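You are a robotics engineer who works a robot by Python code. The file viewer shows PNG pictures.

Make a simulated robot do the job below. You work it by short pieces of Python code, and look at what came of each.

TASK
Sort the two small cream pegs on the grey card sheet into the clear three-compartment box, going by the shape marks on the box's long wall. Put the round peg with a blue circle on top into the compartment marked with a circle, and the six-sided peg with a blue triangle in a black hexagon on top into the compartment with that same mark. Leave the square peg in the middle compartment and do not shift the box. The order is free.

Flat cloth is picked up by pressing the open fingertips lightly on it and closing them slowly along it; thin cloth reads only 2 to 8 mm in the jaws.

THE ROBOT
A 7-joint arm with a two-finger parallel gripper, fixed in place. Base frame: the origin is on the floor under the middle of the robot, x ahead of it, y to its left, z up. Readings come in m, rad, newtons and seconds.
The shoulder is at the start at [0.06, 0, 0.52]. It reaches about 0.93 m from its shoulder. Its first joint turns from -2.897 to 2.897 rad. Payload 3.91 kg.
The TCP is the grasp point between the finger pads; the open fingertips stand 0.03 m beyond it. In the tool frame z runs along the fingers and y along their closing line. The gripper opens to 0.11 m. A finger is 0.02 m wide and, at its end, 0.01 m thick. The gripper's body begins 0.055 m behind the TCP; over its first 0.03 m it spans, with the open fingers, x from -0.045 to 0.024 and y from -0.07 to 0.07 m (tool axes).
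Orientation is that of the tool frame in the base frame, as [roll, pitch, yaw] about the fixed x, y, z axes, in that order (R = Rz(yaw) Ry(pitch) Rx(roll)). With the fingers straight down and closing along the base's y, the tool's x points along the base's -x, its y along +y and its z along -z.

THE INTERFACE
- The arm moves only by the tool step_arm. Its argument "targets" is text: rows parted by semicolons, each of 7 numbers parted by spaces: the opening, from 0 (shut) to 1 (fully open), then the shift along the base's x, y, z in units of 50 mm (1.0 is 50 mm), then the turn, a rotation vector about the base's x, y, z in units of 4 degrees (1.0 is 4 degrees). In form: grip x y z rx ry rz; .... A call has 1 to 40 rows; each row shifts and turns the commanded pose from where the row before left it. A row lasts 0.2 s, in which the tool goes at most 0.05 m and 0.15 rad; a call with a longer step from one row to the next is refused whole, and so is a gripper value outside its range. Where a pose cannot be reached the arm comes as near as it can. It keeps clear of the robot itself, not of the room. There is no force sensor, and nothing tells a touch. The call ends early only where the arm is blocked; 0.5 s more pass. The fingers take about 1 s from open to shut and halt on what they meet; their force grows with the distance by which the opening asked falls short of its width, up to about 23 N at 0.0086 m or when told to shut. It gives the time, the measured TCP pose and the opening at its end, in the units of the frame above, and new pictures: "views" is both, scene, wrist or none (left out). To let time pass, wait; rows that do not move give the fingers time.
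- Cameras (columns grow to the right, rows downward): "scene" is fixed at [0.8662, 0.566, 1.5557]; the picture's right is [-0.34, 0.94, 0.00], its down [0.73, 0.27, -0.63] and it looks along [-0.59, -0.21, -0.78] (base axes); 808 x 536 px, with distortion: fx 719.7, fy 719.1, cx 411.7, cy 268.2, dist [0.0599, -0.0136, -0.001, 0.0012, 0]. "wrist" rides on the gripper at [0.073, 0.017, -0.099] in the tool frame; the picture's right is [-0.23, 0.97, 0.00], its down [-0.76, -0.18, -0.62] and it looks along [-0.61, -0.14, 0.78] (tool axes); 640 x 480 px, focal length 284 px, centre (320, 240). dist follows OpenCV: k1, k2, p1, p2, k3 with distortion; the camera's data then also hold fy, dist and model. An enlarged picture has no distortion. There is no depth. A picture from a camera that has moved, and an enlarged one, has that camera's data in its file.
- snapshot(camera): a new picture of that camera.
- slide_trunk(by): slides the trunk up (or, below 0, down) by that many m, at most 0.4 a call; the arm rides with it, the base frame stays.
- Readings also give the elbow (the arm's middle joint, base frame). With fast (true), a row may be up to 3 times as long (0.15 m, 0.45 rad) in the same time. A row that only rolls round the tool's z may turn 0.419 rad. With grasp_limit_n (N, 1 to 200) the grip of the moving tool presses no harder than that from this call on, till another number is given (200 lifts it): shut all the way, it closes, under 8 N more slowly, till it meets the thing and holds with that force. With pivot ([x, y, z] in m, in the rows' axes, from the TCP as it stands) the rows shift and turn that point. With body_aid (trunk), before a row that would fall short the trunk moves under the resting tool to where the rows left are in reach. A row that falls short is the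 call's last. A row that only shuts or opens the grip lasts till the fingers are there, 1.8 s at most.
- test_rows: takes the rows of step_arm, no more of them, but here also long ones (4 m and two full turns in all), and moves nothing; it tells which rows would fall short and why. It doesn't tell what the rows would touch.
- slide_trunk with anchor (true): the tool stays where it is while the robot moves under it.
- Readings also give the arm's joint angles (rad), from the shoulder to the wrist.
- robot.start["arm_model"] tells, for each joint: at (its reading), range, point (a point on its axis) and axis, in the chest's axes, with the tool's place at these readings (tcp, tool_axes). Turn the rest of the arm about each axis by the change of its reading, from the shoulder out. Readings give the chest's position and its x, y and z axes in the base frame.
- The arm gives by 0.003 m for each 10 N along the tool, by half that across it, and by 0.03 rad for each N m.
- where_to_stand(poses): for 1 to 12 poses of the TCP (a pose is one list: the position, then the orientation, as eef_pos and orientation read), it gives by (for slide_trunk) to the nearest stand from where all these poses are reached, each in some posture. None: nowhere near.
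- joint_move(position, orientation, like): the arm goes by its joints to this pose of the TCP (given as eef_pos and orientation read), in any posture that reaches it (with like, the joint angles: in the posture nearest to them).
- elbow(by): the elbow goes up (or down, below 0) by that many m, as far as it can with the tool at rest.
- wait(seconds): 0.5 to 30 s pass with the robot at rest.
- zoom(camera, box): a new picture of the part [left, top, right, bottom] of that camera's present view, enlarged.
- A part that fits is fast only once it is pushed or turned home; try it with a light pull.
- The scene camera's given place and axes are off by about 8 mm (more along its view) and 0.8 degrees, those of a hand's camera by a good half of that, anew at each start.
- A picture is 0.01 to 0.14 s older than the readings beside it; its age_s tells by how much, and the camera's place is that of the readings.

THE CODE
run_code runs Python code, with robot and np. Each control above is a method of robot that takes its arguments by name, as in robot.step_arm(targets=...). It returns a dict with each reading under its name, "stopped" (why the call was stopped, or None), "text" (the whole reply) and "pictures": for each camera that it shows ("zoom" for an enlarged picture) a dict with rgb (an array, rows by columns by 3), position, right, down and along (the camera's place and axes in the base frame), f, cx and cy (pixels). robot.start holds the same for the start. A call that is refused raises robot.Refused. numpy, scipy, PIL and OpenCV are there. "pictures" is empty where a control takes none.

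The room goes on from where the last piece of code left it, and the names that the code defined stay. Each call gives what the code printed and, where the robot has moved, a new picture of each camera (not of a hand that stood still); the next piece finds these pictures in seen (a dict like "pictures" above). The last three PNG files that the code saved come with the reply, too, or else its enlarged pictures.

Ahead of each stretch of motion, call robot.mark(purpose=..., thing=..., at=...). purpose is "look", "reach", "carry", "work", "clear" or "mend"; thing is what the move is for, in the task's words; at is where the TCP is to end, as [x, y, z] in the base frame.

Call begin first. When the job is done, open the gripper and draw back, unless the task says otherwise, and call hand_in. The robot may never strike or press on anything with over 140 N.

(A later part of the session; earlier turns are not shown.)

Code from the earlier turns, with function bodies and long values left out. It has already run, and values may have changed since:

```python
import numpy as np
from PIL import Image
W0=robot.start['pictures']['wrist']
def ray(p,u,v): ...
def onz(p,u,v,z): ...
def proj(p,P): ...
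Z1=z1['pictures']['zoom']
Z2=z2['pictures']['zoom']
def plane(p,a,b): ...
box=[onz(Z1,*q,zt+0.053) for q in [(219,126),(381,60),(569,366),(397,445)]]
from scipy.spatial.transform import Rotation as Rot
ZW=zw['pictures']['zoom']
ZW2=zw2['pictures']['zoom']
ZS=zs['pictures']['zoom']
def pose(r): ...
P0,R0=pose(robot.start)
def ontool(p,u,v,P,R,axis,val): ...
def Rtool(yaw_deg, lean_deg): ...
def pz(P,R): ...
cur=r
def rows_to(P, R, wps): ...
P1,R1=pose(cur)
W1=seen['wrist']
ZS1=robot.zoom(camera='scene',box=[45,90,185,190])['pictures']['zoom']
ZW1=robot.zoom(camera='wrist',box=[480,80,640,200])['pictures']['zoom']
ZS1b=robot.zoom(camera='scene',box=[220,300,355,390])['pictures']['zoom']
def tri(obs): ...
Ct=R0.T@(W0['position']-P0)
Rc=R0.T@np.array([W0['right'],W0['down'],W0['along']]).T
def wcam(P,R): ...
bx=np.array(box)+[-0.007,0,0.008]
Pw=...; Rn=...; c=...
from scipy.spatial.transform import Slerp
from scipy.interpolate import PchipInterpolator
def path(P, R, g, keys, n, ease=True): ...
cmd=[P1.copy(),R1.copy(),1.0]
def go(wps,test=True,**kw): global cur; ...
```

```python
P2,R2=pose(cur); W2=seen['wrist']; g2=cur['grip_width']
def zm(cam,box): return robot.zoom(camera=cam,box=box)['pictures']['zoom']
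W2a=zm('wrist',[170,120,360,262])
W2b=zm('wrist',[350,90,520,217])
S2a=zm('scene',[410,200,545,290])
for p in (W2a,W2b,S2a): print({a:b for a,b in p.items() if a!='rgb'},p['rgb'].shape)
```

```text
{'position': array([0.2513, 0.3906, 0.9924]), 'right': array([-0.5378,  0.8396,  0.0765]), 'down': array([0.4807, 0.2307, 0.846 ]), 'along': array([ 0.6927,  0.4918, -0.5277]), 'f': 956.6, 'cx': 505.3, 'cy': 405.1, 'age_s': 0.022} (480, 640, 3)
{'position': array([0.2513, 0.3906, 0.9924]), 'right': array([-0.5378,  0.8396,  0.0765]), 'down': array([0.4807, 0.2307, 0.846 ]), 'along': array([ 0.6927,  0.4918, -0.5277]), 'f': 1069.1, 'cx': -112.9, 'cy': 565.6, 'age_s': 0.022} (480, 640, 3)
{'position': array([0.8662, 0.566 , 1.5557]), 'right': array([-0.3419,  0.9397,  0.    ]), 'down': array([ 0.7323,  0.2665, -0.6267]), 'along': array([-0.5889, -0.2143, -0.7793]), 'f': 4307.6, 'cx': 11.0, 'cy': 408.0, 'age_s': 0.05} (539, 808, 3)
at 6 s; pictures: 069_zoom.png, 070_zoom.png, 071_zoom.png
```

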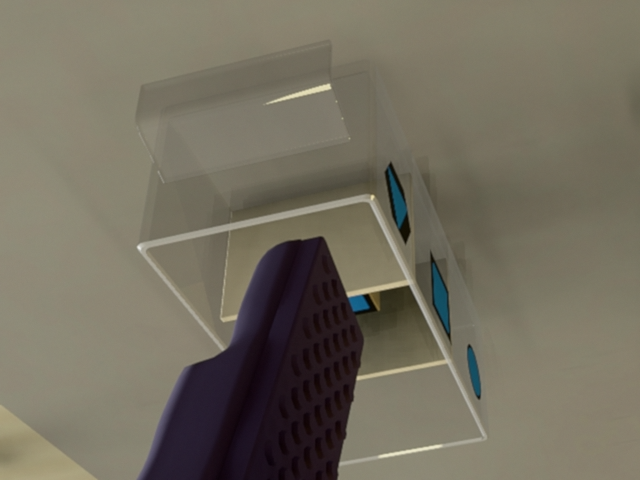

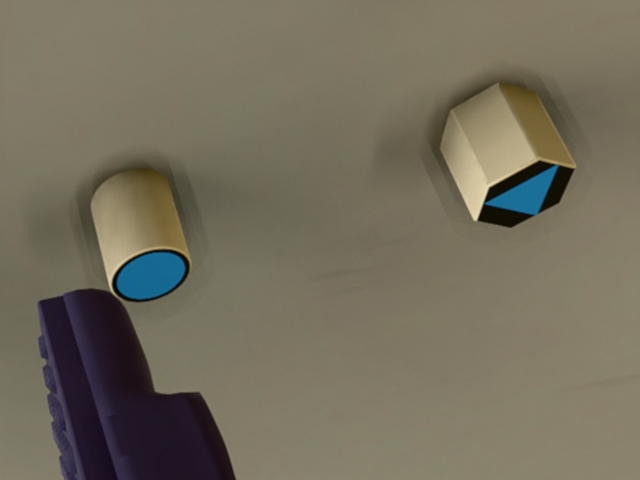

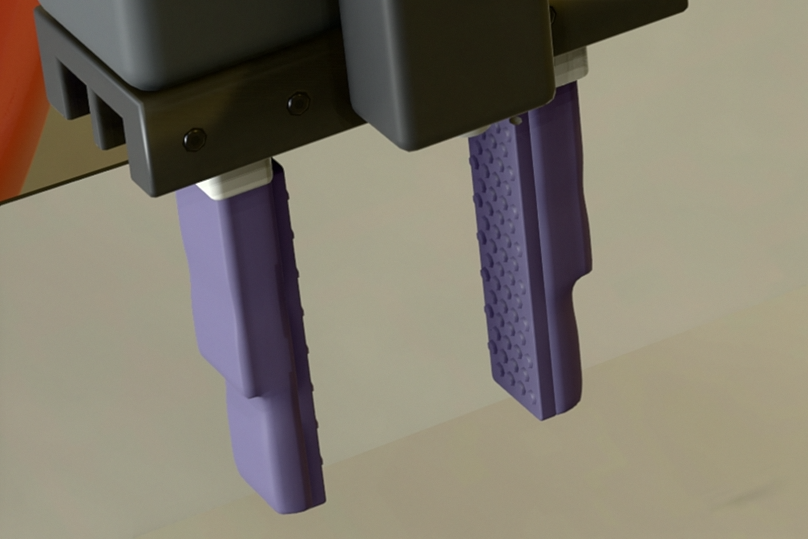

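```python
from scipy.optimize import least_squares
for p,P,R in ((W0,P0,R0),(W1,P1,R1),(W2,P2,R2)):
    print((R.T@(p['position']-P)*1000).round(1),np.degrees(Rot.from_matrix((R.T@np.array([p['right'],p['down'],p['along']]).T)@Rc.T).as_rotvec()).round(2))
def corr(p,c):
    M=np.array([p['right'],p['down'],p['along']]).T
    U,_,Vt=np.linalg.svd(M); M=U@Vt
    M2=M@Rot.from_rotvec(c[3:]).as_matrix(); q=dict(p); q['position']=p['position']+M@c[:3]
    q['right'],q['down'],q['along']=M2.T; return q
FO=[] # cam, pic, P,R,g,sx,sy,uv
for pic,cam,P,R,g,l in [(ZS,'s',P0,R0,.1102,[(-1,-1,273,402),(1,-1,309,360)]),
  (ZS1,'s',P1,R1,.1102,[(-1,-1,228,369),(1,-1,275,319),(-1,1,627,477)]),
  (S2a,'s',P2,R2,g2,[(-1,1,542,420),(1,1,492,377),(-1,-1,326,502)]),
  (ZW,'w',P0,R0,.1102,[(1,1,79,68),(-1,1,77,163)]),(ZW2,'w',P0,R0,.1102,[(1,-1,419,61),(-1,-1,462,138)]),
  (W2a,'w',P2,R2,g2,[(1,-1,323,237),(-1,-1,363,338)]),(W2b,'w',P2,R2,g2,[(1,1,38,302)])]:
    for sx,sy,u,v in l: FO.append((cam,pic,P,R,g,sx,sy,np.array([u,v],float)))
PO={'A':[('s',Z1,(219,126)),('w',W2a,(141,247))],'B':[('s',Z1,(381,60)),('w',W2a,(371,198))],'C':[('s',Z1,(569,366)),('w',W2a,(485,438))],
 'round':[('s',Z2,(228,329)),('w',W2b,(151,275))],
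 't1':[('s',Z2,(609,121)),('w',W2b,(558,165))],'t2':[('s',Z2,(657,185)),('w',W2b,(536,215))],'t3':[('s',Z2,(573,179)),('w',W2b,(484,204))],
 'sheet':[('s',ZS1b,(282,251)),('w',ZW1,(340,360))]}
def solve(verbose=True):
    names=list(PO); X0=[tri([(p,q) for _,p,q in PO[n]])[0] for n in names]
    def res(x,show=False):
        c={'s':x[:6],'w':x[6:12]}; w,dl,zt_=x[12:15]; X=x[15:].reshape(-1,3); out=[]
        out+=list(x[:3]/[.005,.005,.009])+list(x[3:6]/np.radians(.5))+list(x[6:9]/.003)+list(x[9:12]/np.radians(.3))
        out+=[(w-.01)/.0005,(dl-.0007)/.0005,(zt_-.03)/.0007]
        for cam,pic,P,R,g,sx,sy,uv in FO:
            Q=P+R@np.array([sx*w,sy*(g/2+dl),zt_]); d=np.linalg.norm(Q-pic['position'])
            e=(proj(corr(pic,c[cam]),Q)-uv)*d/pic['f']
            out+=list(e/(.0008 if cam=='s' else .0004))
            if show: print('fing',cam,sx,sy,(e*1000).round(1))
        for n,Q in zip(names,X):
            es=[]
            for cam,pic,uv in PO[n]:
                d=np.linalg.norm(Q-pic['position']); e=(proj(corr(pic,c[cam]),Q)-np.array(uv))*d/pic['f']; out+=list(e/(.0005 if cam=='s' else .0008)); es.append((e*1000).round(1))
            if show: print(n,Q.round(4),es)
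        D=dict(zip(names,X))
        out+=[(D['A'][2]-D['B'][2])/.0005,(D['C'][2]-D['B'][2])/.0005]+[(D[k][2]-D['round'][2])/.0006 for k in ('t1','t2','t3')]
        return np.array(out)
    s=least_squares(res,np.r_[np.zeros(12),.01,.0007,.03,np.ravel(X0)],x_scale=0.001)
    if verbose:
        res(s.x,True); print('scene',(s.x[:3]*1000).round(1),np.degrees(s.x[3:6]).round(2),'wrist',(s.x[6:9]*1000).round(1),np.degrees(s.x[9:12]).round(2),'fing',(s.x[12:15]*1000).round(2),'cost',s.cost)
        sd=np.sqrt(np.diag(np.linalg.inv(s.jac.T@s.jac))); print('sd',(sd[15:].reshape(-1,3)*1000).round(1).tolist())
    return s.x[:6],s.x[6:12],dict(zip(names,s.x[15:].reshape(-1,3)))
cs,cw,D=solve()
```

```text
[ 73.5  17.7 -98.8] [-0.  0.  0.]
[ 72.5  17.6 -98.3] [-0.    0.04 -0.05]
[ 72.1  17.3 -99.2] [-0.23 -0.11 -0.03]
fing s -1 -1 [0.6 0.3]
fing s 1 -1 [0.  0.7]
fing s -1 -1 [-0.4 -0.6]
fing s 1 -1 [-0.4 -0.5]
fing s -1 1 [ 0.6 -0.4]
fing s -1 1 [-0.8  0.2]
fing s 1 1 [-0.3  0.3]
fing s -1 -1 [-0.5  0.3]
fing w 1 1 [0.1 0.7]
fing w -1 1 [0.4 0.6]
fing w 1 -1 [0.4 0.7]
fing w -1 -1 [0.3 0.4]
fing w 1 -1 [-0.3 -0.9]
fing w -1 -1 [-0.2 -0.7]
fing w 1 1 [-0.3 -1. ]
A [0.4587 0.4262 0.8161] [array([0.1, 0. ]), array([-0.3,  0. ])]
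B [0.4144 0.4714 0.8161] [array([ 0.2, -0.1]), array([-0.4,  0.2])]
C [0.5048 0.5616 0.8162] [array([-0.1,  0.1]), array([ 0.3, -0.2])]
round [0.37   0.5665 0.7899] [array([ 0., -0.]), array([-0.1, -0. ])]
t1 [0.2971 0.628  0.7901] [array([0.1, 0.1]), array([-0.3, -0.4])]
t2 [0.3087 0.6395 0.7896] [array([-0. , -0.1]), array([-0. ,  0.3])]
t3 [0.3131 0.6236 0.7898] [array([ 0., -0.]), array([-0.1, -0. ])]
sheet [0.4439 0.2121 0.7711] [array([ 0., -0.]), array([-0. ,  0.1])]
scene [-4.2 -1.5  2.7] [0.28 0.21 0.41] wrist [1.8 0.4 2.6] [ 0.   -0.17  0.02] fing [ 9.46  0.88 29.81] cost 20.097893256206536
sd [[0.7, 0.6, 1.0], [0.7, 0.6, 1.0], [0.9, 0.7, 1.1], [0.7, 0.8, 1.1], [0.7, 1.0, 1.1], [0.7, 1.0, 1.1], [0.7, 1.0, 1.1], [0.7, 0.7, 1.2]]
at 6 s; pictures: none, as the robot has not moved
```

```python
Sa=zm('scene',[412,355,502,445]); Sb=zm('scene',[440,410,530,500])
for p in (Sa,Sb): print({a:b for a,b in p.items() if a!='rgb'},p['rgb'].shape)
def up(p,box,k,name):
    im=Image.fromarray(p['rgb']).crop(box); im.resize((im.width*k,im.height*k),Image.BICUBIC).save(name)
up(Sa,(0,0,808,539),2,'a.png'); up(Sb,(0,0,808,539),2,'b.png'); up(W2a,(120,30,520,480),3,'c.png')
```

```text
{'position': array([0.8662, 0.566 , 1.5557]), 'right': array([-0.3419,  0.9397,  0.    ]), 'down': array([ 0.7323,  0.2665, -0.6267]), 'along': array([-0.5889, -0.2143, -0.7793]), 'f': 4323.2, 'cx': 132.6, 'cy': -521.2, 'age_s': 0.05} (539, 808, 3)
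{'position': array([0.8662, 0.566 , 1.5557]), 'right': array([-0.3419,  0.9397,  0.    ]), 'down': array([ 0.7323,  0.2665, -0.6267]), 'along': array([-0.5889, -0.2143, -0.7793]), 'f': 4338.9, 'cx': -35.8, 'cy': -852.6, 'age_s': 0.05} (539, 808, 3)
at 6 s; pictures: a.png, b.png, c.png
```

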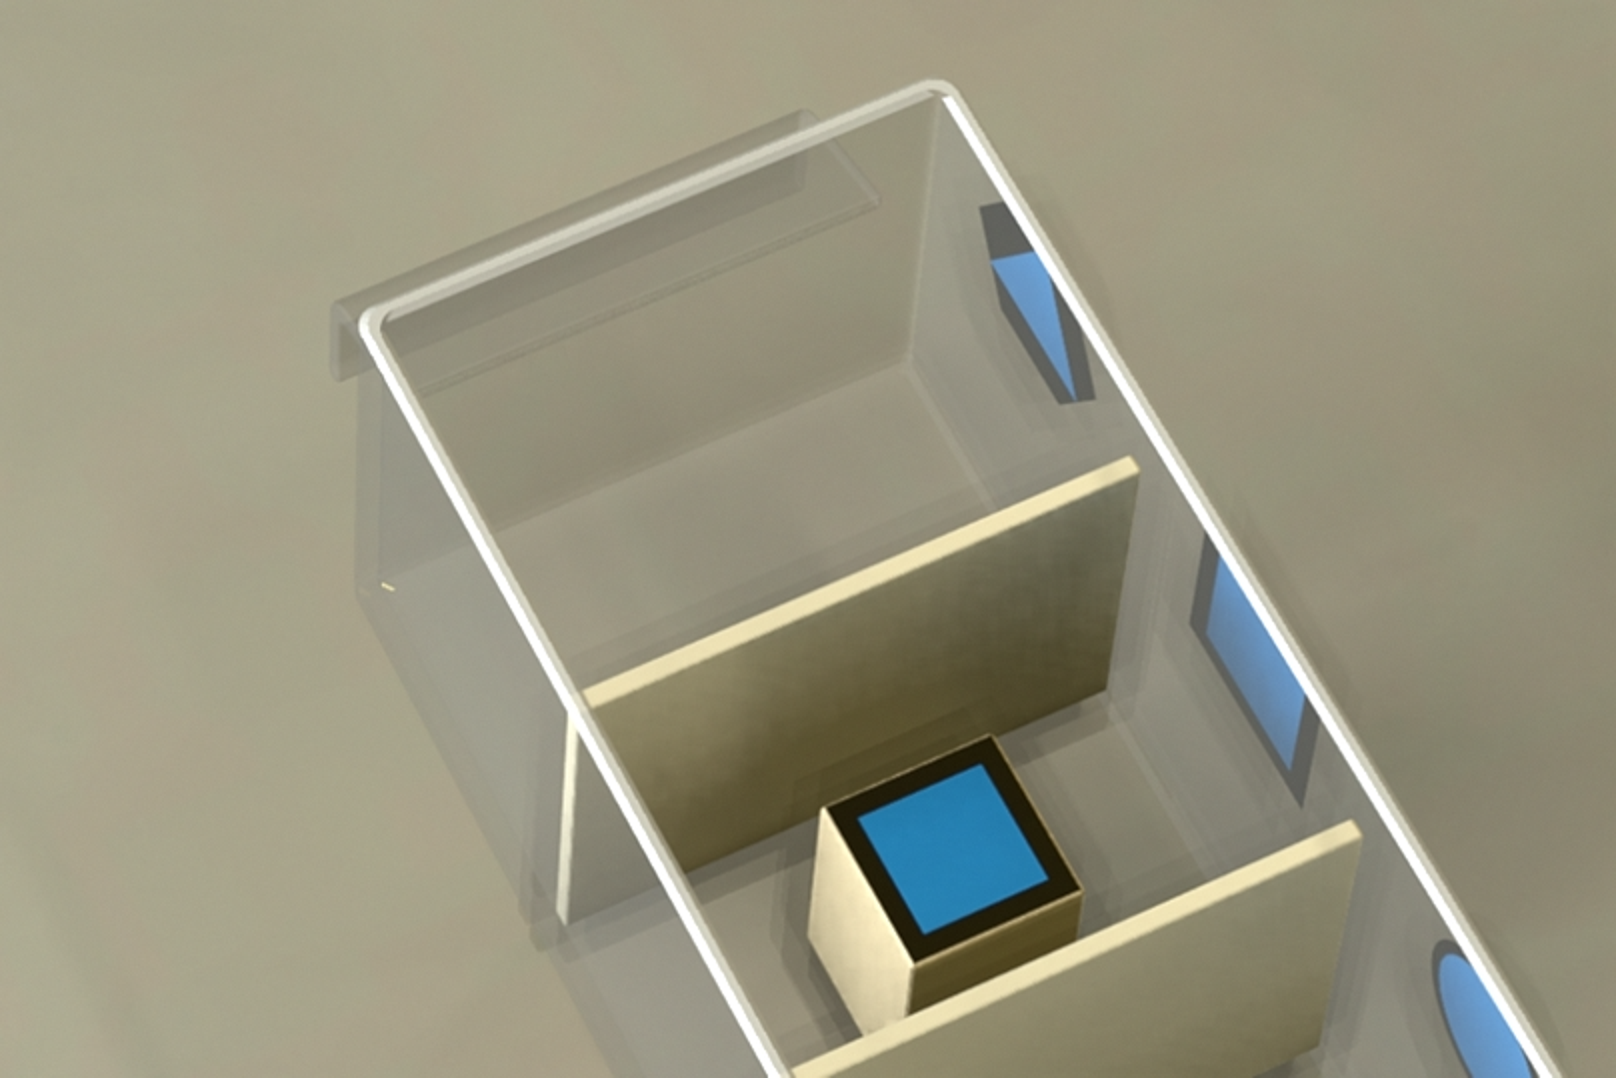

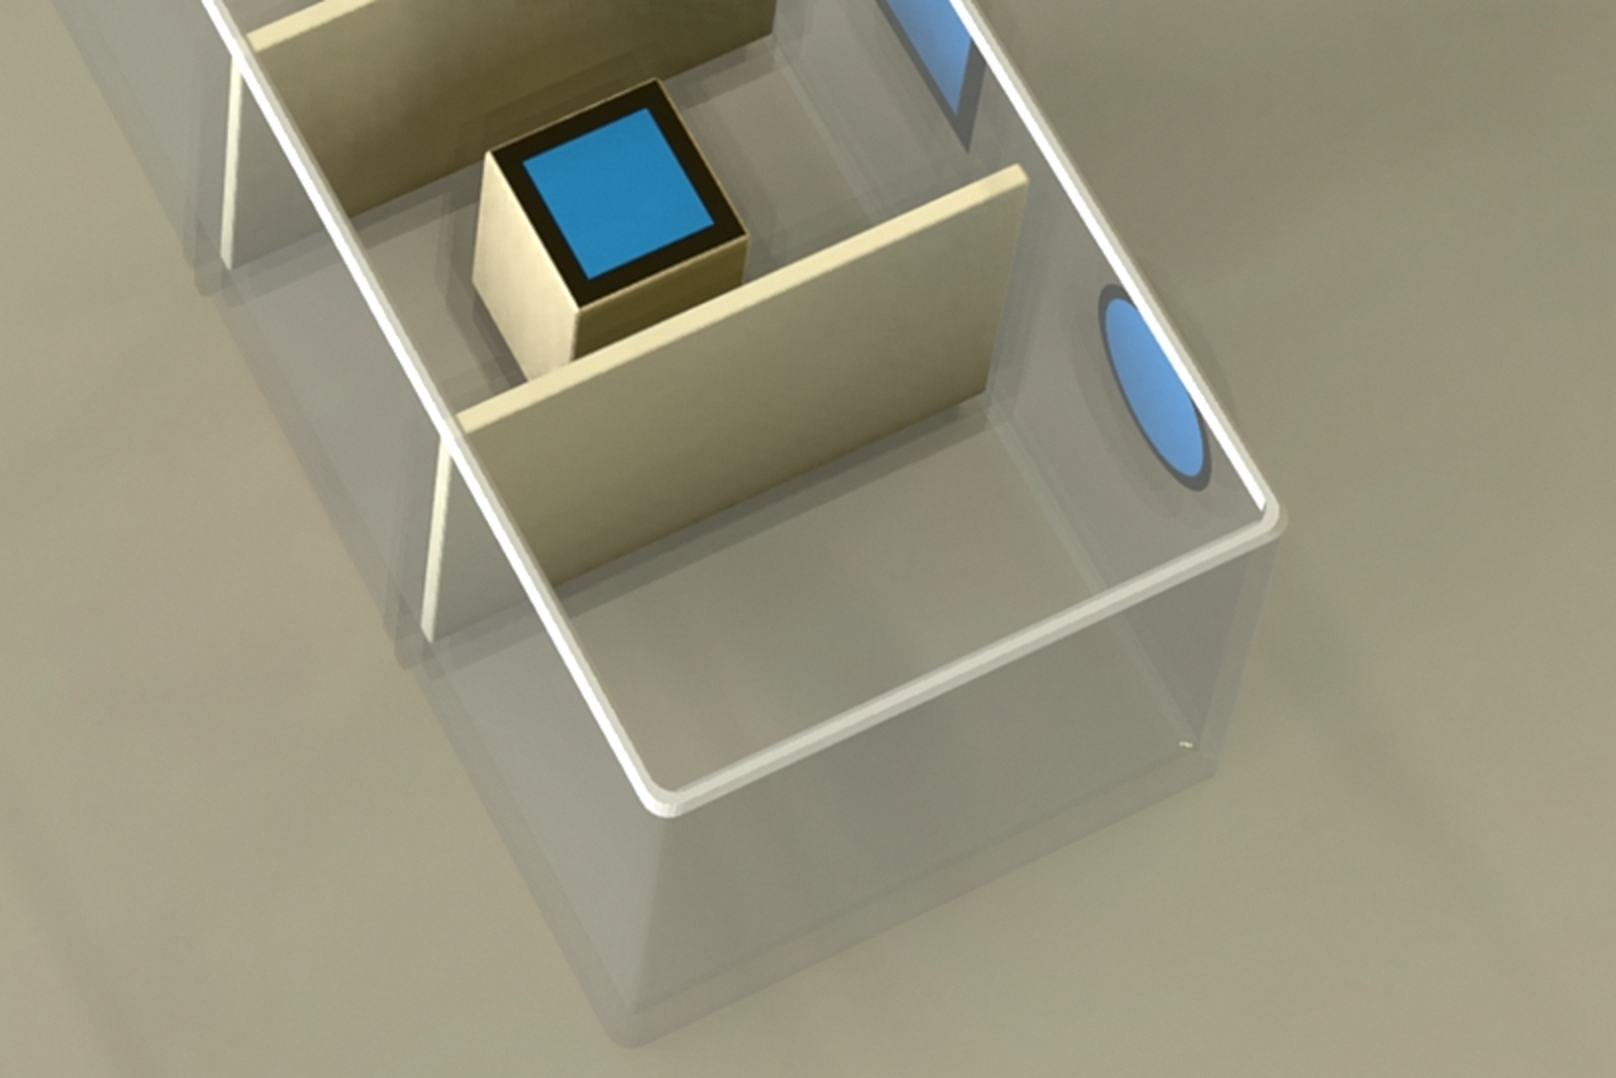

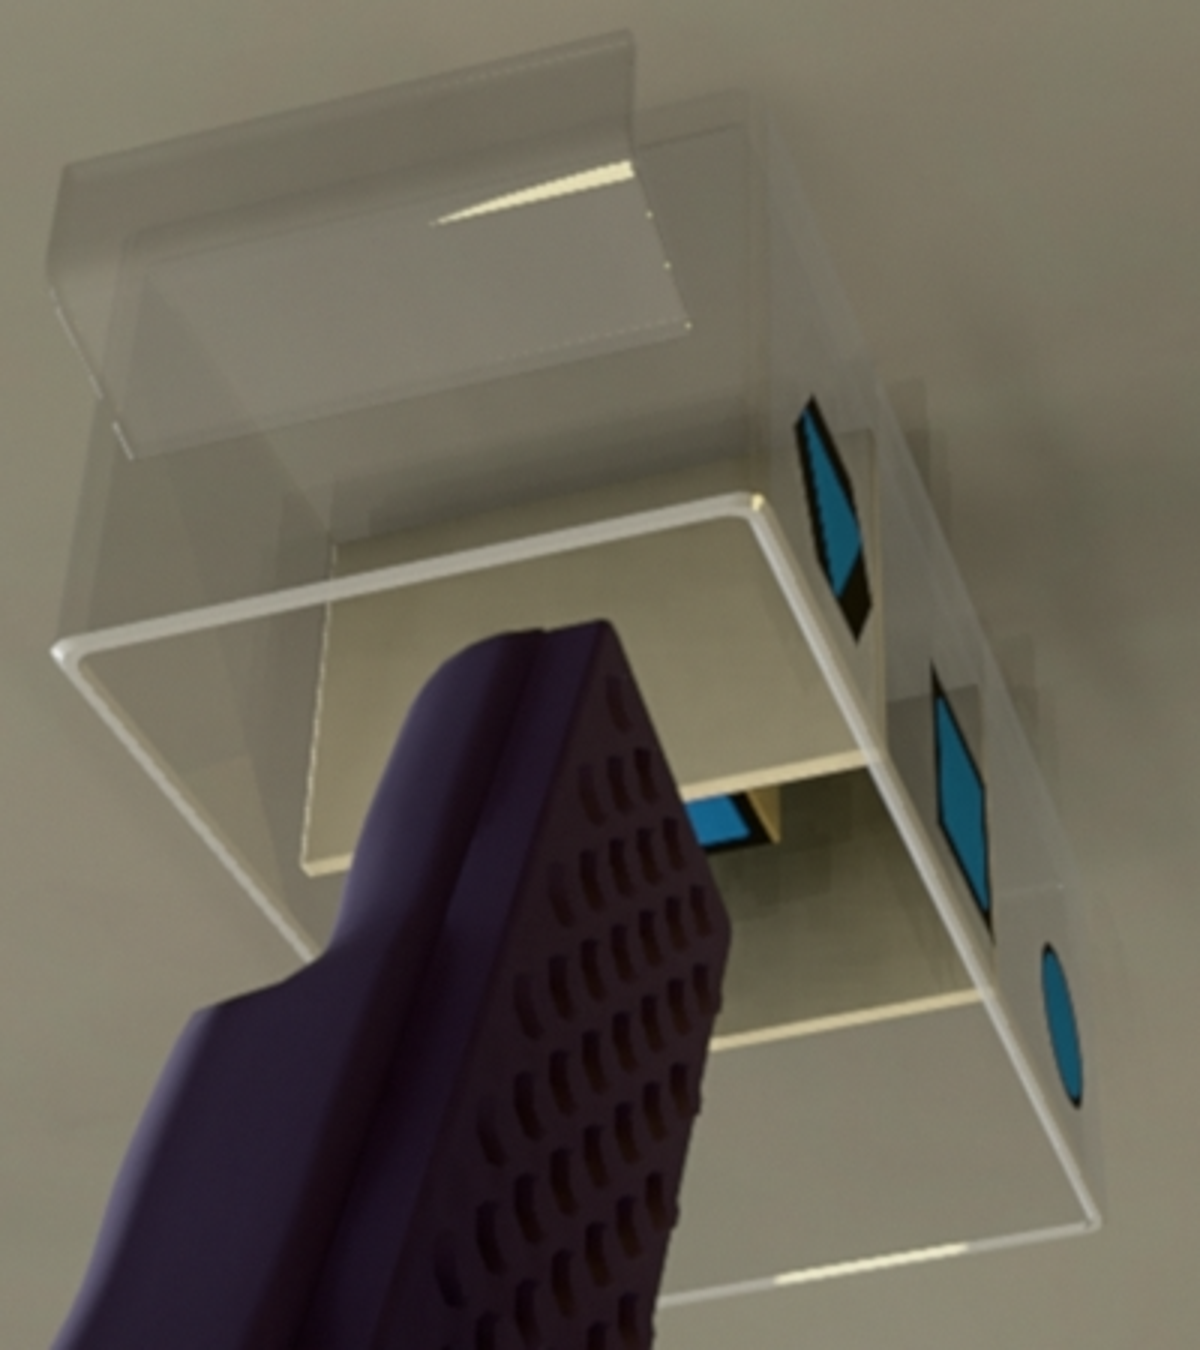

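```python
def cSa(u,v): return (u/2-0.25,v/2-0.25)
def cW(u,v): return (120+u/3-0.33,30+v/3-0.33)
PO['A']=[('s',Sa,cSa(372,322)),('w',W2a,cW(64,654))]
PO['B']=[('s',Sa,cSa(938,87)),('w',W2a,cW(752,503))]
PO['C']=[('s',Sb,cSa(1273,522)),('w',W2a,cW(1096,1221))]
PO['d1L']=[('s',Sa,cSa(584,692)),('w',W2a,cW(303,864))]
PO['sqfar']=[('s',Sa,cSa(1083,890)),('w',W2a,cW(779,841))]
# use camera-derived tool pose for the wrist-finger observations
Ct=np.array([0.0727,0.0174,-0.0988]); 
def toolfromcam(p):
    M=np.array([p['right'],p['down'],p['along']]).T; U,_,Vt=np.linalg.svd(M); M=U@Vt
    U,_,Vt=np.linalg.svd(Rc); R=M@(U@Vt).T; return p['position']-R@Ct,R
for i,f in enumerate(FO):
    if f[0]=='w':
        P,R=toolfromcam(f[1]); FO[i]=(f[0],f[1],P,R)+f[4:]
cs,cw,D=solve()
def boxframe():
    global O,U_,V_
    Sc=corr(Sb,cs); Dd=onz(Sc,*cSa(665,806),D['A'][2]); D['D']=Dd
    O=(D['A']+D['B']+D['C']+Dd)/4; u=(D['C']-D['B'])+(Dd-D['A']); u[2]=0; U_=u/np.linalg.norm(u); V_=np.array([-U_[1],U_[0],0]); O[2]=0
    print('O',O.round(4),'yaw',np.degrees(np.arctan2(U_[1],U_[0])).round(2))
boxframe()
def tb(P): return np.array([(P-O)@U_,(P-O)@V_,P[2]])
def fb(u,v,z): return O+u*U_+v*V_+[0,0,z]
for k in D: print(k,(tb(D[k])*1000).round(1))
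SaC,SbC=corr(Sa,cs),corr(Sb,cs); zd=D['d1L'][2]
for n,p,q in [('d1R near',SaC,(1131,457)),('d1R far',SaC,(1139,471)),('d1L far',SaC,(592,708)),('d2R near',SbC,(1019,165)),('d2R far',SbC,(1028,180)),('d2L near',SbC,(458,415)),('d2L far',SbC,(467,432))]:
    print(n,(tb(onz(p,*cSa(*q),zd))*1000).round(1))
def below(p,T,q):
    o,d=ray(p,*q); s=((T-o)[:2]@d[:2])/(d[:2]@d[:2]); return o+s*d
T=onz(SbC,*cSa(1028,180),zd); print('floor d2R',(tb(below(SbC,T,cSa(986,390)))*1000).round(1))
T=onz(SaC,*cSa(1139,471),zd); print('floor d1R',(tb(below(SaC,T,cSa(1107,688)))*1000).round(1))
T=onz(SaC,*cSa(822,808),D['sqfar'][2]); print('sq',(tb(T)*1000).round(1),(tb(below(SaC,T,cSa(808,935)))*1000).round(1))
print('box bottom',(tb(below(SbC,D['D'],cSa(630,1040)))*1000).round(1))
Z2C=corr(Z2,cs)
for top,bot in [((587,203),(556,267)),((641,207),(611,271)),((554,158),(521,225))]:
    T=onz(Z2C,*top,D['t1'][2]); print('hex bottom',below(Z2C,T,bot).round(4))
print('round dia',np.linalg.norm(onz(Z2C,176,326,D['round'][2])-onz(Z2C,280,332,D['round'][2])))
for q in [(385,322),(936,96)]: print('inner rim',(tb(onz(SaC,*cSa(*q),D['A'][2]))*1000).round(1))
for q in [(669,794),(1263,514),(960,654),(560,600)]: print('inner rim',(tb(onz(SbC,*cSa(*q),D['A'][2]))*1000).round(1))
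```

```text
fing s -1 -1 [0.5 0.4]
fing s 1 -1 [0.1 0.6]
fing s -1 -1 [-0.5 -0.5]
fing s 1 -1 [-0.3 -0.6]
fing s -1 1 [ 0.6 -0.3]
fing s -1 1 [-0.7  0.3]
fing s 1 1 [-0.4  0.3]
fing s -1 -1 [-0.4  0.3]
fing w 1 1 [-0.1 -0.1]
fing w -1 1 [0.3 0.1]
fing w 1 -1 [ 0.  -0.1]
fing w -1 -1 [-0.  -0.2]
fing w 1 -1 [0. 0.]
fing w -1 -1 [0.2 0.4]
fing w 1 1 [-0.1  0.1]
A [0.4584 0.4265 0.8163] [array([0. , 0.1]), array([-0.1, -0.2])]
B [0.4141 0.471  0.8162] [array([ 0.3, -0.1]), array([-0.6,  0.1])]
C [0.5048 0.5613 0.8162] [array([ 0., -0.]), array([-0.,  0.])]
round [0.37   0.5666 0.7897] [array([ 0.1, -0. ]), array([-0.1, -0.1])]
t1 [0.2971 0.6281 0.79  ] [array([0.1, 0.1]), array([-0.2, -0.4])]
t2 [0.3086 0.6396 0.7895] [array([-0. , -0.1]), array([-0. ,  0.3])]
t3 [0.313  0.6236 0.7897] [array([ 0., -0.]), array([-0.1, -0. ])]
sheet [0.4438 0.212  0.771 ] [array([ 0.1, -0. ]), array([-0.1,  0.1])]
d1L [0.4863 0.4573 0.8101] [array([-0.3, -0. ]), array([0.7, 0.1])]
sqfar [0.4815 0.507  0.7929] [array([ 0.1, -0. ]), array([-0.3, -0. ])]
scene [-4.5 -1.6  2.6] [0.27 0.23 0.4 ] wrist [2.4 0.1 2.4] [-0.08 -0.24 -0.04] fing [ 9.58  0.86 29.9 ] cost 7.854288803259659
sd [[0.7, 0.6, 1.0], [0.7, 0.6, 1.0], [0.9, 0.7, 1.1], [0.7, 0.8, 1.1], [0.7, 1.0, 1.1], [0.7, 1.0, 1.1], [0.7, 1.0, 1.1], [0.7, 0.7, 1.2], [0.8, 0.6, 1.2], [0.9, 0.6, 1.2]]
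O [0.4816 0.494  0.    ] yaw 44.91
A [-64.  -31.4 816.3]
B [-64.   31.4 816.2]
C [ 64.   31.3 816.2]
round [-27.8 130.2 789.7]
t1 [-36.  225.3 790. ]
t2 [-19.7 225.2 789.5]
t3 [-27.8 210.9 789.7]
sheet [-225.8 -173.   771. ]
d1L [-22.5 -29.3 810.1]
sqfar [  9.2   9.3 792.9]
D [ 64.  -31.3 816.3]
d1R near [-22.2  30.4 810.1]
d1R far [-20.5  30.3 810.1]
d1L far [-20.5 -29.1 810.1]
d2R near [ 20.8  30.3 810.1]
d2R far [ 22.5  30.3 810.1]
d2L near [ 20.6 -29.  810.1]
d2L far [ 22.4 -29.1 810.1]
floor d2R [ 22.6  30.5 765.6]
floor d1R [-20.4  30.5 765.8]
sq [ -9.3  -9.4 792.9] [ -9.3  -9.4 765.7]
box bottom [ 64.2 -31.2 762.4]
hex bottom [0.3179 0.6261 0.7654]
hex bottom [0.3153 0.6367 0.7657]
hex bottom [0.3094 0.6177 0.7643]
round dia 0.02006585518594152
inner rim [-63.6 -30.2 816.3]
inner rim [-63.1  30.4 816.3]
inner rim [ 63.2 -30.5 816.3]
inner rim [ 63.   30.9 816.3]
inner rim [ 6.290e+01 -6.000e-01  8.163e+02]
inner rim [ 42.9 -30.6 816.3]
at 6 s; pictures: none, as the robot has not moved
```

```python
YAW=np.degrees(np.arctan2(U_[1],U_[0]))
def tcp_from_tip(tip,R): return np.array(tip)-0.03*R[:,2]
Rg=Rtool(YAW,23); tipg=D['round']+[0,0,-0.013+0.001]; Pg=tcp_from_tip(tipg,Rg); print(Pg)
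robot.mark(purpose='reach',thing='round peg',at=Pg.round(4).tolist())
r=go(path(*cmd,[(0.42,Pg-0.055*Rg[:,2],Rg),(0.42,Pg-0.025*Rg[:,2],Rg),(0.42,Pg,Rg)],9),views='both')
P3,R3=pose(cur); g3=cur['grip_width']
W3a=zm('wrist',[230,130,430,280]); S3a=zm('scene',[490,305,625,395]); W3b=zm('wrist',[0,210,240,390])
for p in (W3a,S3a,W3b): print({a:b for a,b in p.items() if a!='rgb'},p['rgb'].shape)
```

```text
[0.3616533  0.55830278 0.80533641]
time_s: 8.4
eef_pos: [0.3632, 0.5574, 0.8062]
orientation: [-3.139, 0.402, -2.359]
grip_width: 0.0457
joint angles: [-0.845, 0.52, 0.482, 1.051, -0.422, 1.26, 0.501]
elbow: [0.1883, 0.1714, 0.9437]
joints allow a turn about the tool's z of: [2.618, -3.665]
trunk travel left (down, up): [-0.19, 0.0]
chest position: [0.0006, 0.0016, 0.6342]
chest axes: [[1.0, 0.0, -0.0013], [0.0, 1.0, -0.0039], [0.0013, 0.0039, 1.0]]
err mm [ 1.5 -0.9  0.9] deg [-0.07 -0.12 -0.13]
{'position': array([0.2757, 0.4938, 0.8678]), 'right': array([-0.5403,  0.8369,  0.0875]), 'down': array([0.4491, 0.1989, 0.8711]), 'along': array([ 0.7116,  0.5099, -0.4833]), 'f': 908.8, 'cx': 288.0, 'cy': 352.0, 'age_s': 0.032} (480, 640, 3)
{'position': array([0.8662, 0.566 , 1.5557]), 'right': array([-0.3419,  0.9397,  0.    ]), 'down': array([ 0.7323,  0.2665, -0.6267]), 'along': array([-0.5889, -0.2143, -0.7793]), 'f': 4307.6, 'cx': -464.1, 'cy': -219.4, 'age_s': 0.027} (539, 808, 3)
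{'position': array([0.2757, 0.4938, 0.8678]), 'right': array([-0.5403,  0.8369,  0.0875]), 'down': array([0.4491, 0.1989, 0.8711]), 'along': array([ 0.7116,  0.5099, -0.4833]), 'f': 757.3, 'cx': 853.3, 'cy': 80.0, 'age_s': 0.032} (480, 640, 3)
at 8 s; pictures: scene, wrist, 076_zoom.png, 077_zoom.png, 078_zoom.png
```

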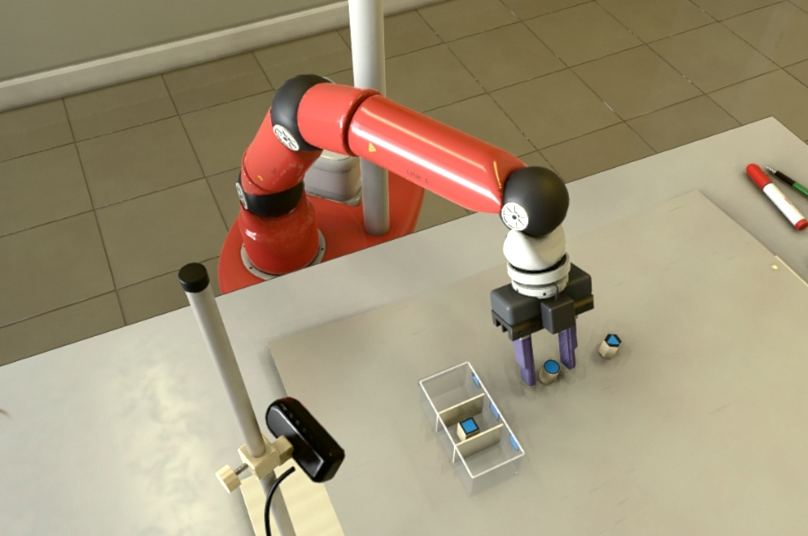

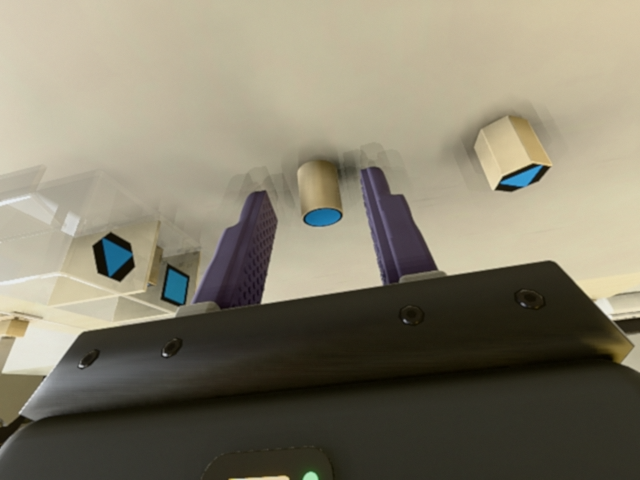

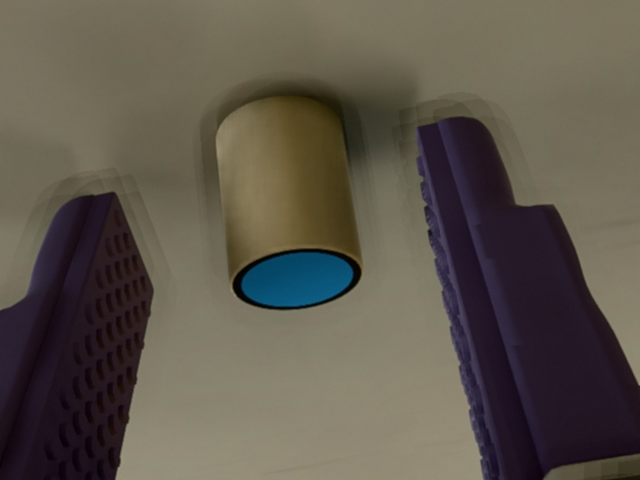

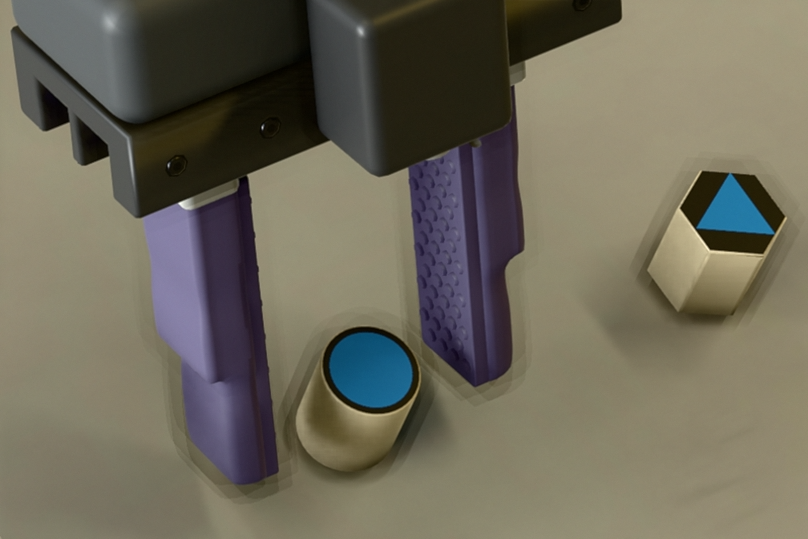

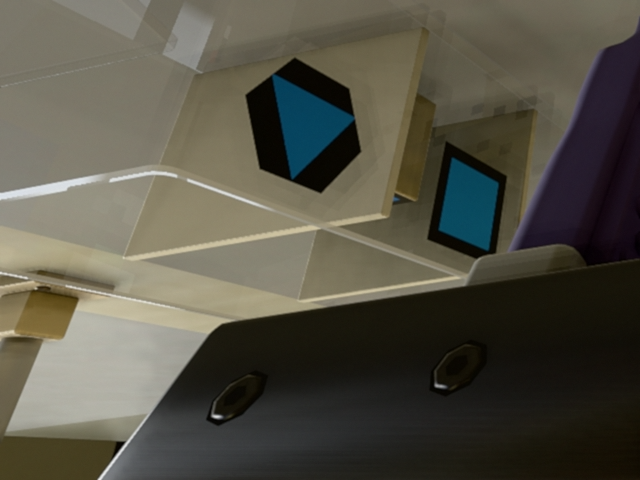

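```python
W3c=zm('wrist',[455,100,575,200]); 
up(W3c,(0,0,640,480),2,'a.png')
ST={} # stop -> nominal pose (mean of eef reading and camera-derived)
def addstop(k,P,R,wp,g):
    Pc,Rc_=toolfromcam(wp); print(k,'cam-derived minus reading',((Pc-P)*1000).round(1),np.degrees(Rot.from_matrix(Rc_@R.T).as_rotvec()).round(2))
    ST[k]=((P+Pc)/2,Rot.from_matrix([R,Rc_]).mean().as_matrix(),g)
addstop(0,P0,R0,W0,.1102);addstop(1,P1,R1,W1,.1102);addstop(2,P2,R2,W2,g2);addstop(3,P3,R3,W3a,g3)
print({a:b for a,b in W3c.items() if a!='rgb'})
```

```text
0 cam-derived minus reading [-0.8  0.3  0. ] [0. 0. 0.]
1 cam-derived minus reading [ 0.1  0.3 -0.5] [0.   0.04 0.05]
2 cam-derived minus reading [0.2 0.7 0.7] [0.22 0.07 0.1 ]
3 cam-derived minus reading [-0.6 -1.2 -0.9] [0.14 0.14 0.25]
{'position': array([0.2757, 0.4938, 0.8678]), 'right': array([-0.5403,  0.8369,  0.0875]), 'down': array([0.4491, 0.1989, 0.8711]), 'along': array([ 0.7116,  0.5099, -0.4833]), 'f': 1363.1, 'cx': -616.0, 'cy': 672.0, 'age_s': 0.032}
at 8 s; pictures: a.png
```

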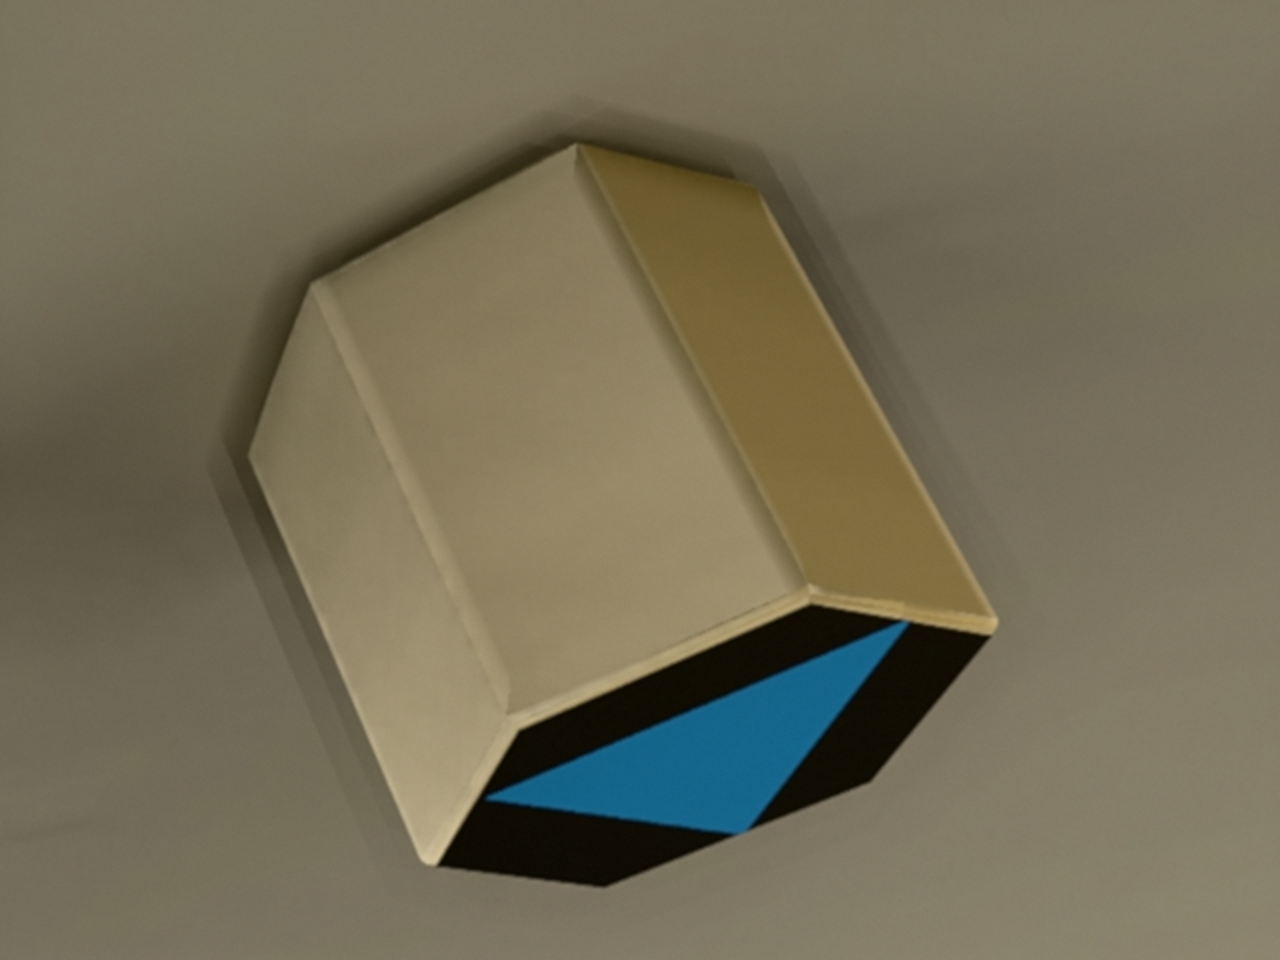

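```python
U,_,Vt=np.linalg.svd(Rc); Rc=U@Vt
stopof={id(p):k for k,l in {0:[ZS,ZW,ZW2],1:[ZS1,ZW1,ZS1b],2:[S2a,W2a,W2b],3:[W3a,S3a,W3b,W3c]}.items() for p in l}
FO2=[(f[0],f[1],f[5],f[6],f[7]) for f in FO]
for cam,pic,l in [('s',S3a,[(-1,1,476,386),(1,1,423,340),(-1,-1,278,472)]),('w',W3a,[(1,-1,115,192),(-1,-1,153,290),(1,1,417,127)])]:
    for sx,sy,u,v in l: FO2.append((cam,pic,sx,sy,np.array([u,v],float)))
PO['round']+=[('w',W3a,(297,278)),('s',S3a,(371,370))]
PO['t1']+=[('w',W3c,cSa(910,621))]; PO['t2']+=[('w',W3c,cSa(744,834))]; PO['t3']+=[('w',W3c,cSa(484,798))]
PO['d1L']+=[('w',W3b,(124,257))]
PO['d1R']=[('s',Sa,cSa(1131,457)),('w',W3b,(383,215))]
PO['d2L']=[('s',Sb,cSa(458,415)),('w',W3b,(298,299))]
PO['hexb']=[('w',W3c,cSa(578,144)),('w',W2b,(499,83))]
def wpic(pic,P,R,c):
    q=dict(pic); M=R@Rc; q['position']=P+R@Ct; q['right'],q['down'],q['along']=M.T; return corr(q,c)
def solve2(verbose=True):
    names=list(PO); X0=[tri([(p,q) for _,p,q in PO[n]])[0] for n in names]; ks=list(ST); m=15+6*len(ks)
    def poses(x): return {k:(ST[k][0]+x[15+6*i:18+6*i],Rot.from_rotvec(x[18+6*i:21+6*i]).as_matrix()@ST[k][1],ST[k][2]) for i,k in enumerate(ks)}
    def res(x,show=False):
        w,dl,zt_=x[12:15]; X=x[m:].reshape(-1,3); T=poses(x); cache={}
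        def cp(cam,pic):
            if id(pic) not in cache: cache[id(pic)]=corr(pic,x[:6]) if cam=='s' else wpic(pic,*T[stopof[id(pic)]][:2],x[6:12])
            return cache[id(pic)]
        out=list(x[:3]/[.005,.005,.009])+list(x[3:6]/np.radians(.5))+list(x[6:9]/.003)+list(x[9:12]/np.radians(.3))
        out+=[(w-.01)/.0005,(dl-.0007)/.0005,(zt_-.03)/.0007]
        out+=list((x[15:m].reshape(-1,6)/([.0005]*3+[np.radians(.12)]*3)).ravel())
        for cam,pic,sx,sy,uv in FO2:
            P,R,g=T[stopof[id(pic)]]; Q=P+R@np.array([sx*w,sy*(g/2+dl),zt_]); d=np.linalg.norm(Q-pic['position'])
            e=(proj(cp(cam,pic),Q)-uv)*d/pic['f']; out+=list(e/.0003)
            if show and np.abs(e).max()>.0004: print('fing',cam,stopof[id(pic)],sx,sy,(e*1000).round(1))
        for n,Q in zip(names,X):
            es=[]
            for cam,pic,uv in PO[n]:
                d=np.linalg.norm(Q-pic['position']); e=(proj(cp(cam,pic),Q)-np.array(uv))*d/pic['f']; out+=list(e/.0003); es.append((e*1000).round(1).tolist())
            if show: print(n,Q.round(4),es)
        D=dict(zip(names,X))
        out+=[(D['A'][2]-D['B'][2])/.0004,(D['C'][2]-D['B'][2])/.0004]+[(D[k][2]-D['round'][2])/.0005 for k in ('t1','t2','t3')]+[(D[k][2]-D['d1L'][2])/.0004 for k in ('d1R','d2L')]
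        return np.array(out)
    s=least_squares(res,np.r_[np.zeros(12),.01,.0007,.03,np.zeros(m-15),np.ravel(X0)],x_scale=0.001,loss='soft_l1',f_scale=2)
    if verbose:
        res(s.x,True); print('scene',(s.x[:3]*1000).round(1),np.degrees(s.x[3:6]).round(2),'wrist',(s.x[6:9]*1000).round(1),np.degrees(s.x[9:12]).round(2),'fing',(s.x[12:15]*1000).round(2),'cost',s.cost)
        print('stops',(s.x[15:m].reshape(-1,6)*[1000,1000,1000,57.3,57.3,57.3]).round(2))
    return s.x[:6],s.x[6:12],dict(zip(names,s.x[m:].reshape(-1,3))),poses(s.x)
cs,cw,D,T=solve2(); boxframe()
for k in D: print(k,(tb(D[k])*1000).round(1))
Pt,Rt,_=T[3]; print('true - cmd',((Pt-cmd[0])*1000).round(1),np.degrees(Rot.from_matrix(Rt@cmd[1].T).as_rotvec()).round(2))
print('tip in box frame',(tb(Pt+0.03*Rt[:,2])*1000).round(1),'peg top in tool',(Rt.T@(D['round']-Pt)*1000).round(1))
```

```text
fing s 1 -1 1 [0.5 0. ]
A [0.4583 0.4271 0.8168] [[-0.1, 0.1], [0.1, -0.1]]
B [0.4138 0.4715 0.8166] [[0.3, -0.1], [-0.3, 0.1]]
C [0.5045 0.5618 0.8167] [[0.1, 0.0], [-0.1, -0.0]]
round [0.3697 0.5667 0.7904] [[-0.0, -0.0], [-0.1, 0.0], [0.1, -0.0], [0.0, 0.0]]
t1 [0.2967 0.6281 0.7908] [[0.1, -0.0], [-0.0, -0.1], [-0.1, -0.1]]
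t2 [0.3081 0.6396 0.7899] [[-0.1, -0.1], [0.0, 0.1], [0.0, 0.0]]
t3 [0.3126 0.6237 0.7903] [[-0.0, -0.0], [-0.1, 0.0], [0.1, -0.0]]
sheet [0.4441 0.2131 0.7721] [[-0.0, 0.0], [0.0, -0.0]]
d1L [0.4862 0.4578 0.8105] [[-0.5, 0.0], [0.7, 0.0], [-0.1, 0.0]]
sqfar [0.4812 0.5076 0.7935] [[0.2, -0.0], [-0.2, -0.0]]
d1R [0.4442 0.5006 0.8106] [[0.3, 0.1], [-0.2, -0.1]]
d2L [0.5164 0.4881 0.8105] [[-0.4, -0.1], [0.3, 0.0]]
hexb [0.2969 0.6221 0.7634] [[-0.0, 0.0], [0.0, -0.0]]
scene [-3.5  1.5  3.2] [0.48 0.2  0.32] wrist [ 1.6 -0.2  2.4] [-0.19  0.06 -0.02] fing [ 9.61  0.85 29.86] cost 18.187809815499996
stops [[ 0.02 -0.27  0.23 -0.02  0.   -0.01]
 [ 0.13  0.04 -0.32  0.07 -0.   -0.04]
 [-0.07  0.39  0.48  0.01 -0.03 -0.03]
 [-0.11 -0.11 -0.35 -0.01 -0.02  0.04]]
O [0.4814 0.4945 0.    ] yaw 44.94
A [-64.  -31.4 816.8]
B [-64.   31.4 816.6]
C [ 63.9  31.3 816.7]
round [-28.1 130.  790.4]
t1 [-36.3 225.  790.8]
t2 [-20.2 225.1 789.9]
t3 [-28.2 210.6 790.3]
sheet [-225.1 -172.9  772.1]
d1L [-22.5 -29.4 810.5]
sqfar [  9.2   9.4 793.5]
d1R [-22.   30.6 810.6]
d2L [ 20.3 -29.2 810.5]
hexb [-40.5 220.6 763.4]
D [ 64.1 -31.3 816.8]
true - cmd [ 1.1 -1.6  0.1] [-0.02 -0.07  0.03]
tip in box frame [-28.3 127.8 777.8] peg top in tool [-5.1  2.2 18.5]
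at 8 s; pictures: none, as the robot has not moved
```

```python
Pn=cmd[0]+0.002*V_
robot.mark(purpose='reach',thing='round peg',at=Pn.round(4).tolist())
r=go([(0.33,Pn,Rg),(0.26,Pn,Rg),(0.0,Pn,Rg)],views='both',grasp_limit_n=15)
P4,R4=pose(cur); g4=cur['grip_width']
W4a=zm('wrist',[230,130,430,280]); S4a=zm('scene',[490,305,625,395])
```

```text
time_s: 10.3
eef_pos: [0.3611, 0.559, 0.8063]
orientation: [-3.136, 0.401, -2.357]
grip_width: 0.0196
joint angles: [-0.853, 0.525, 0.478, 1.042, -0.429, 1.265, 0.504]
elbow: [0.19, 0.1753, 0.941]
joints allow a turn about the tool's z of: [2.618, -3.665]
trunk travel left (down, up): [-0.19, 0.0]
chest position: [0.0005, 0.0015, 0.6342]
chest axes: [[1.0, 0.0, -0.0011], [0.0, 1.0, -0.0038], [0.0011, 0.0038, 1.0]]
err mm [ 0.9 -0.7  1. ] deg [-0.23 -0.19 -0.08]
at 10 s; pictures: scene, wrist, 083_zoom.png, 084_zoom.png
```

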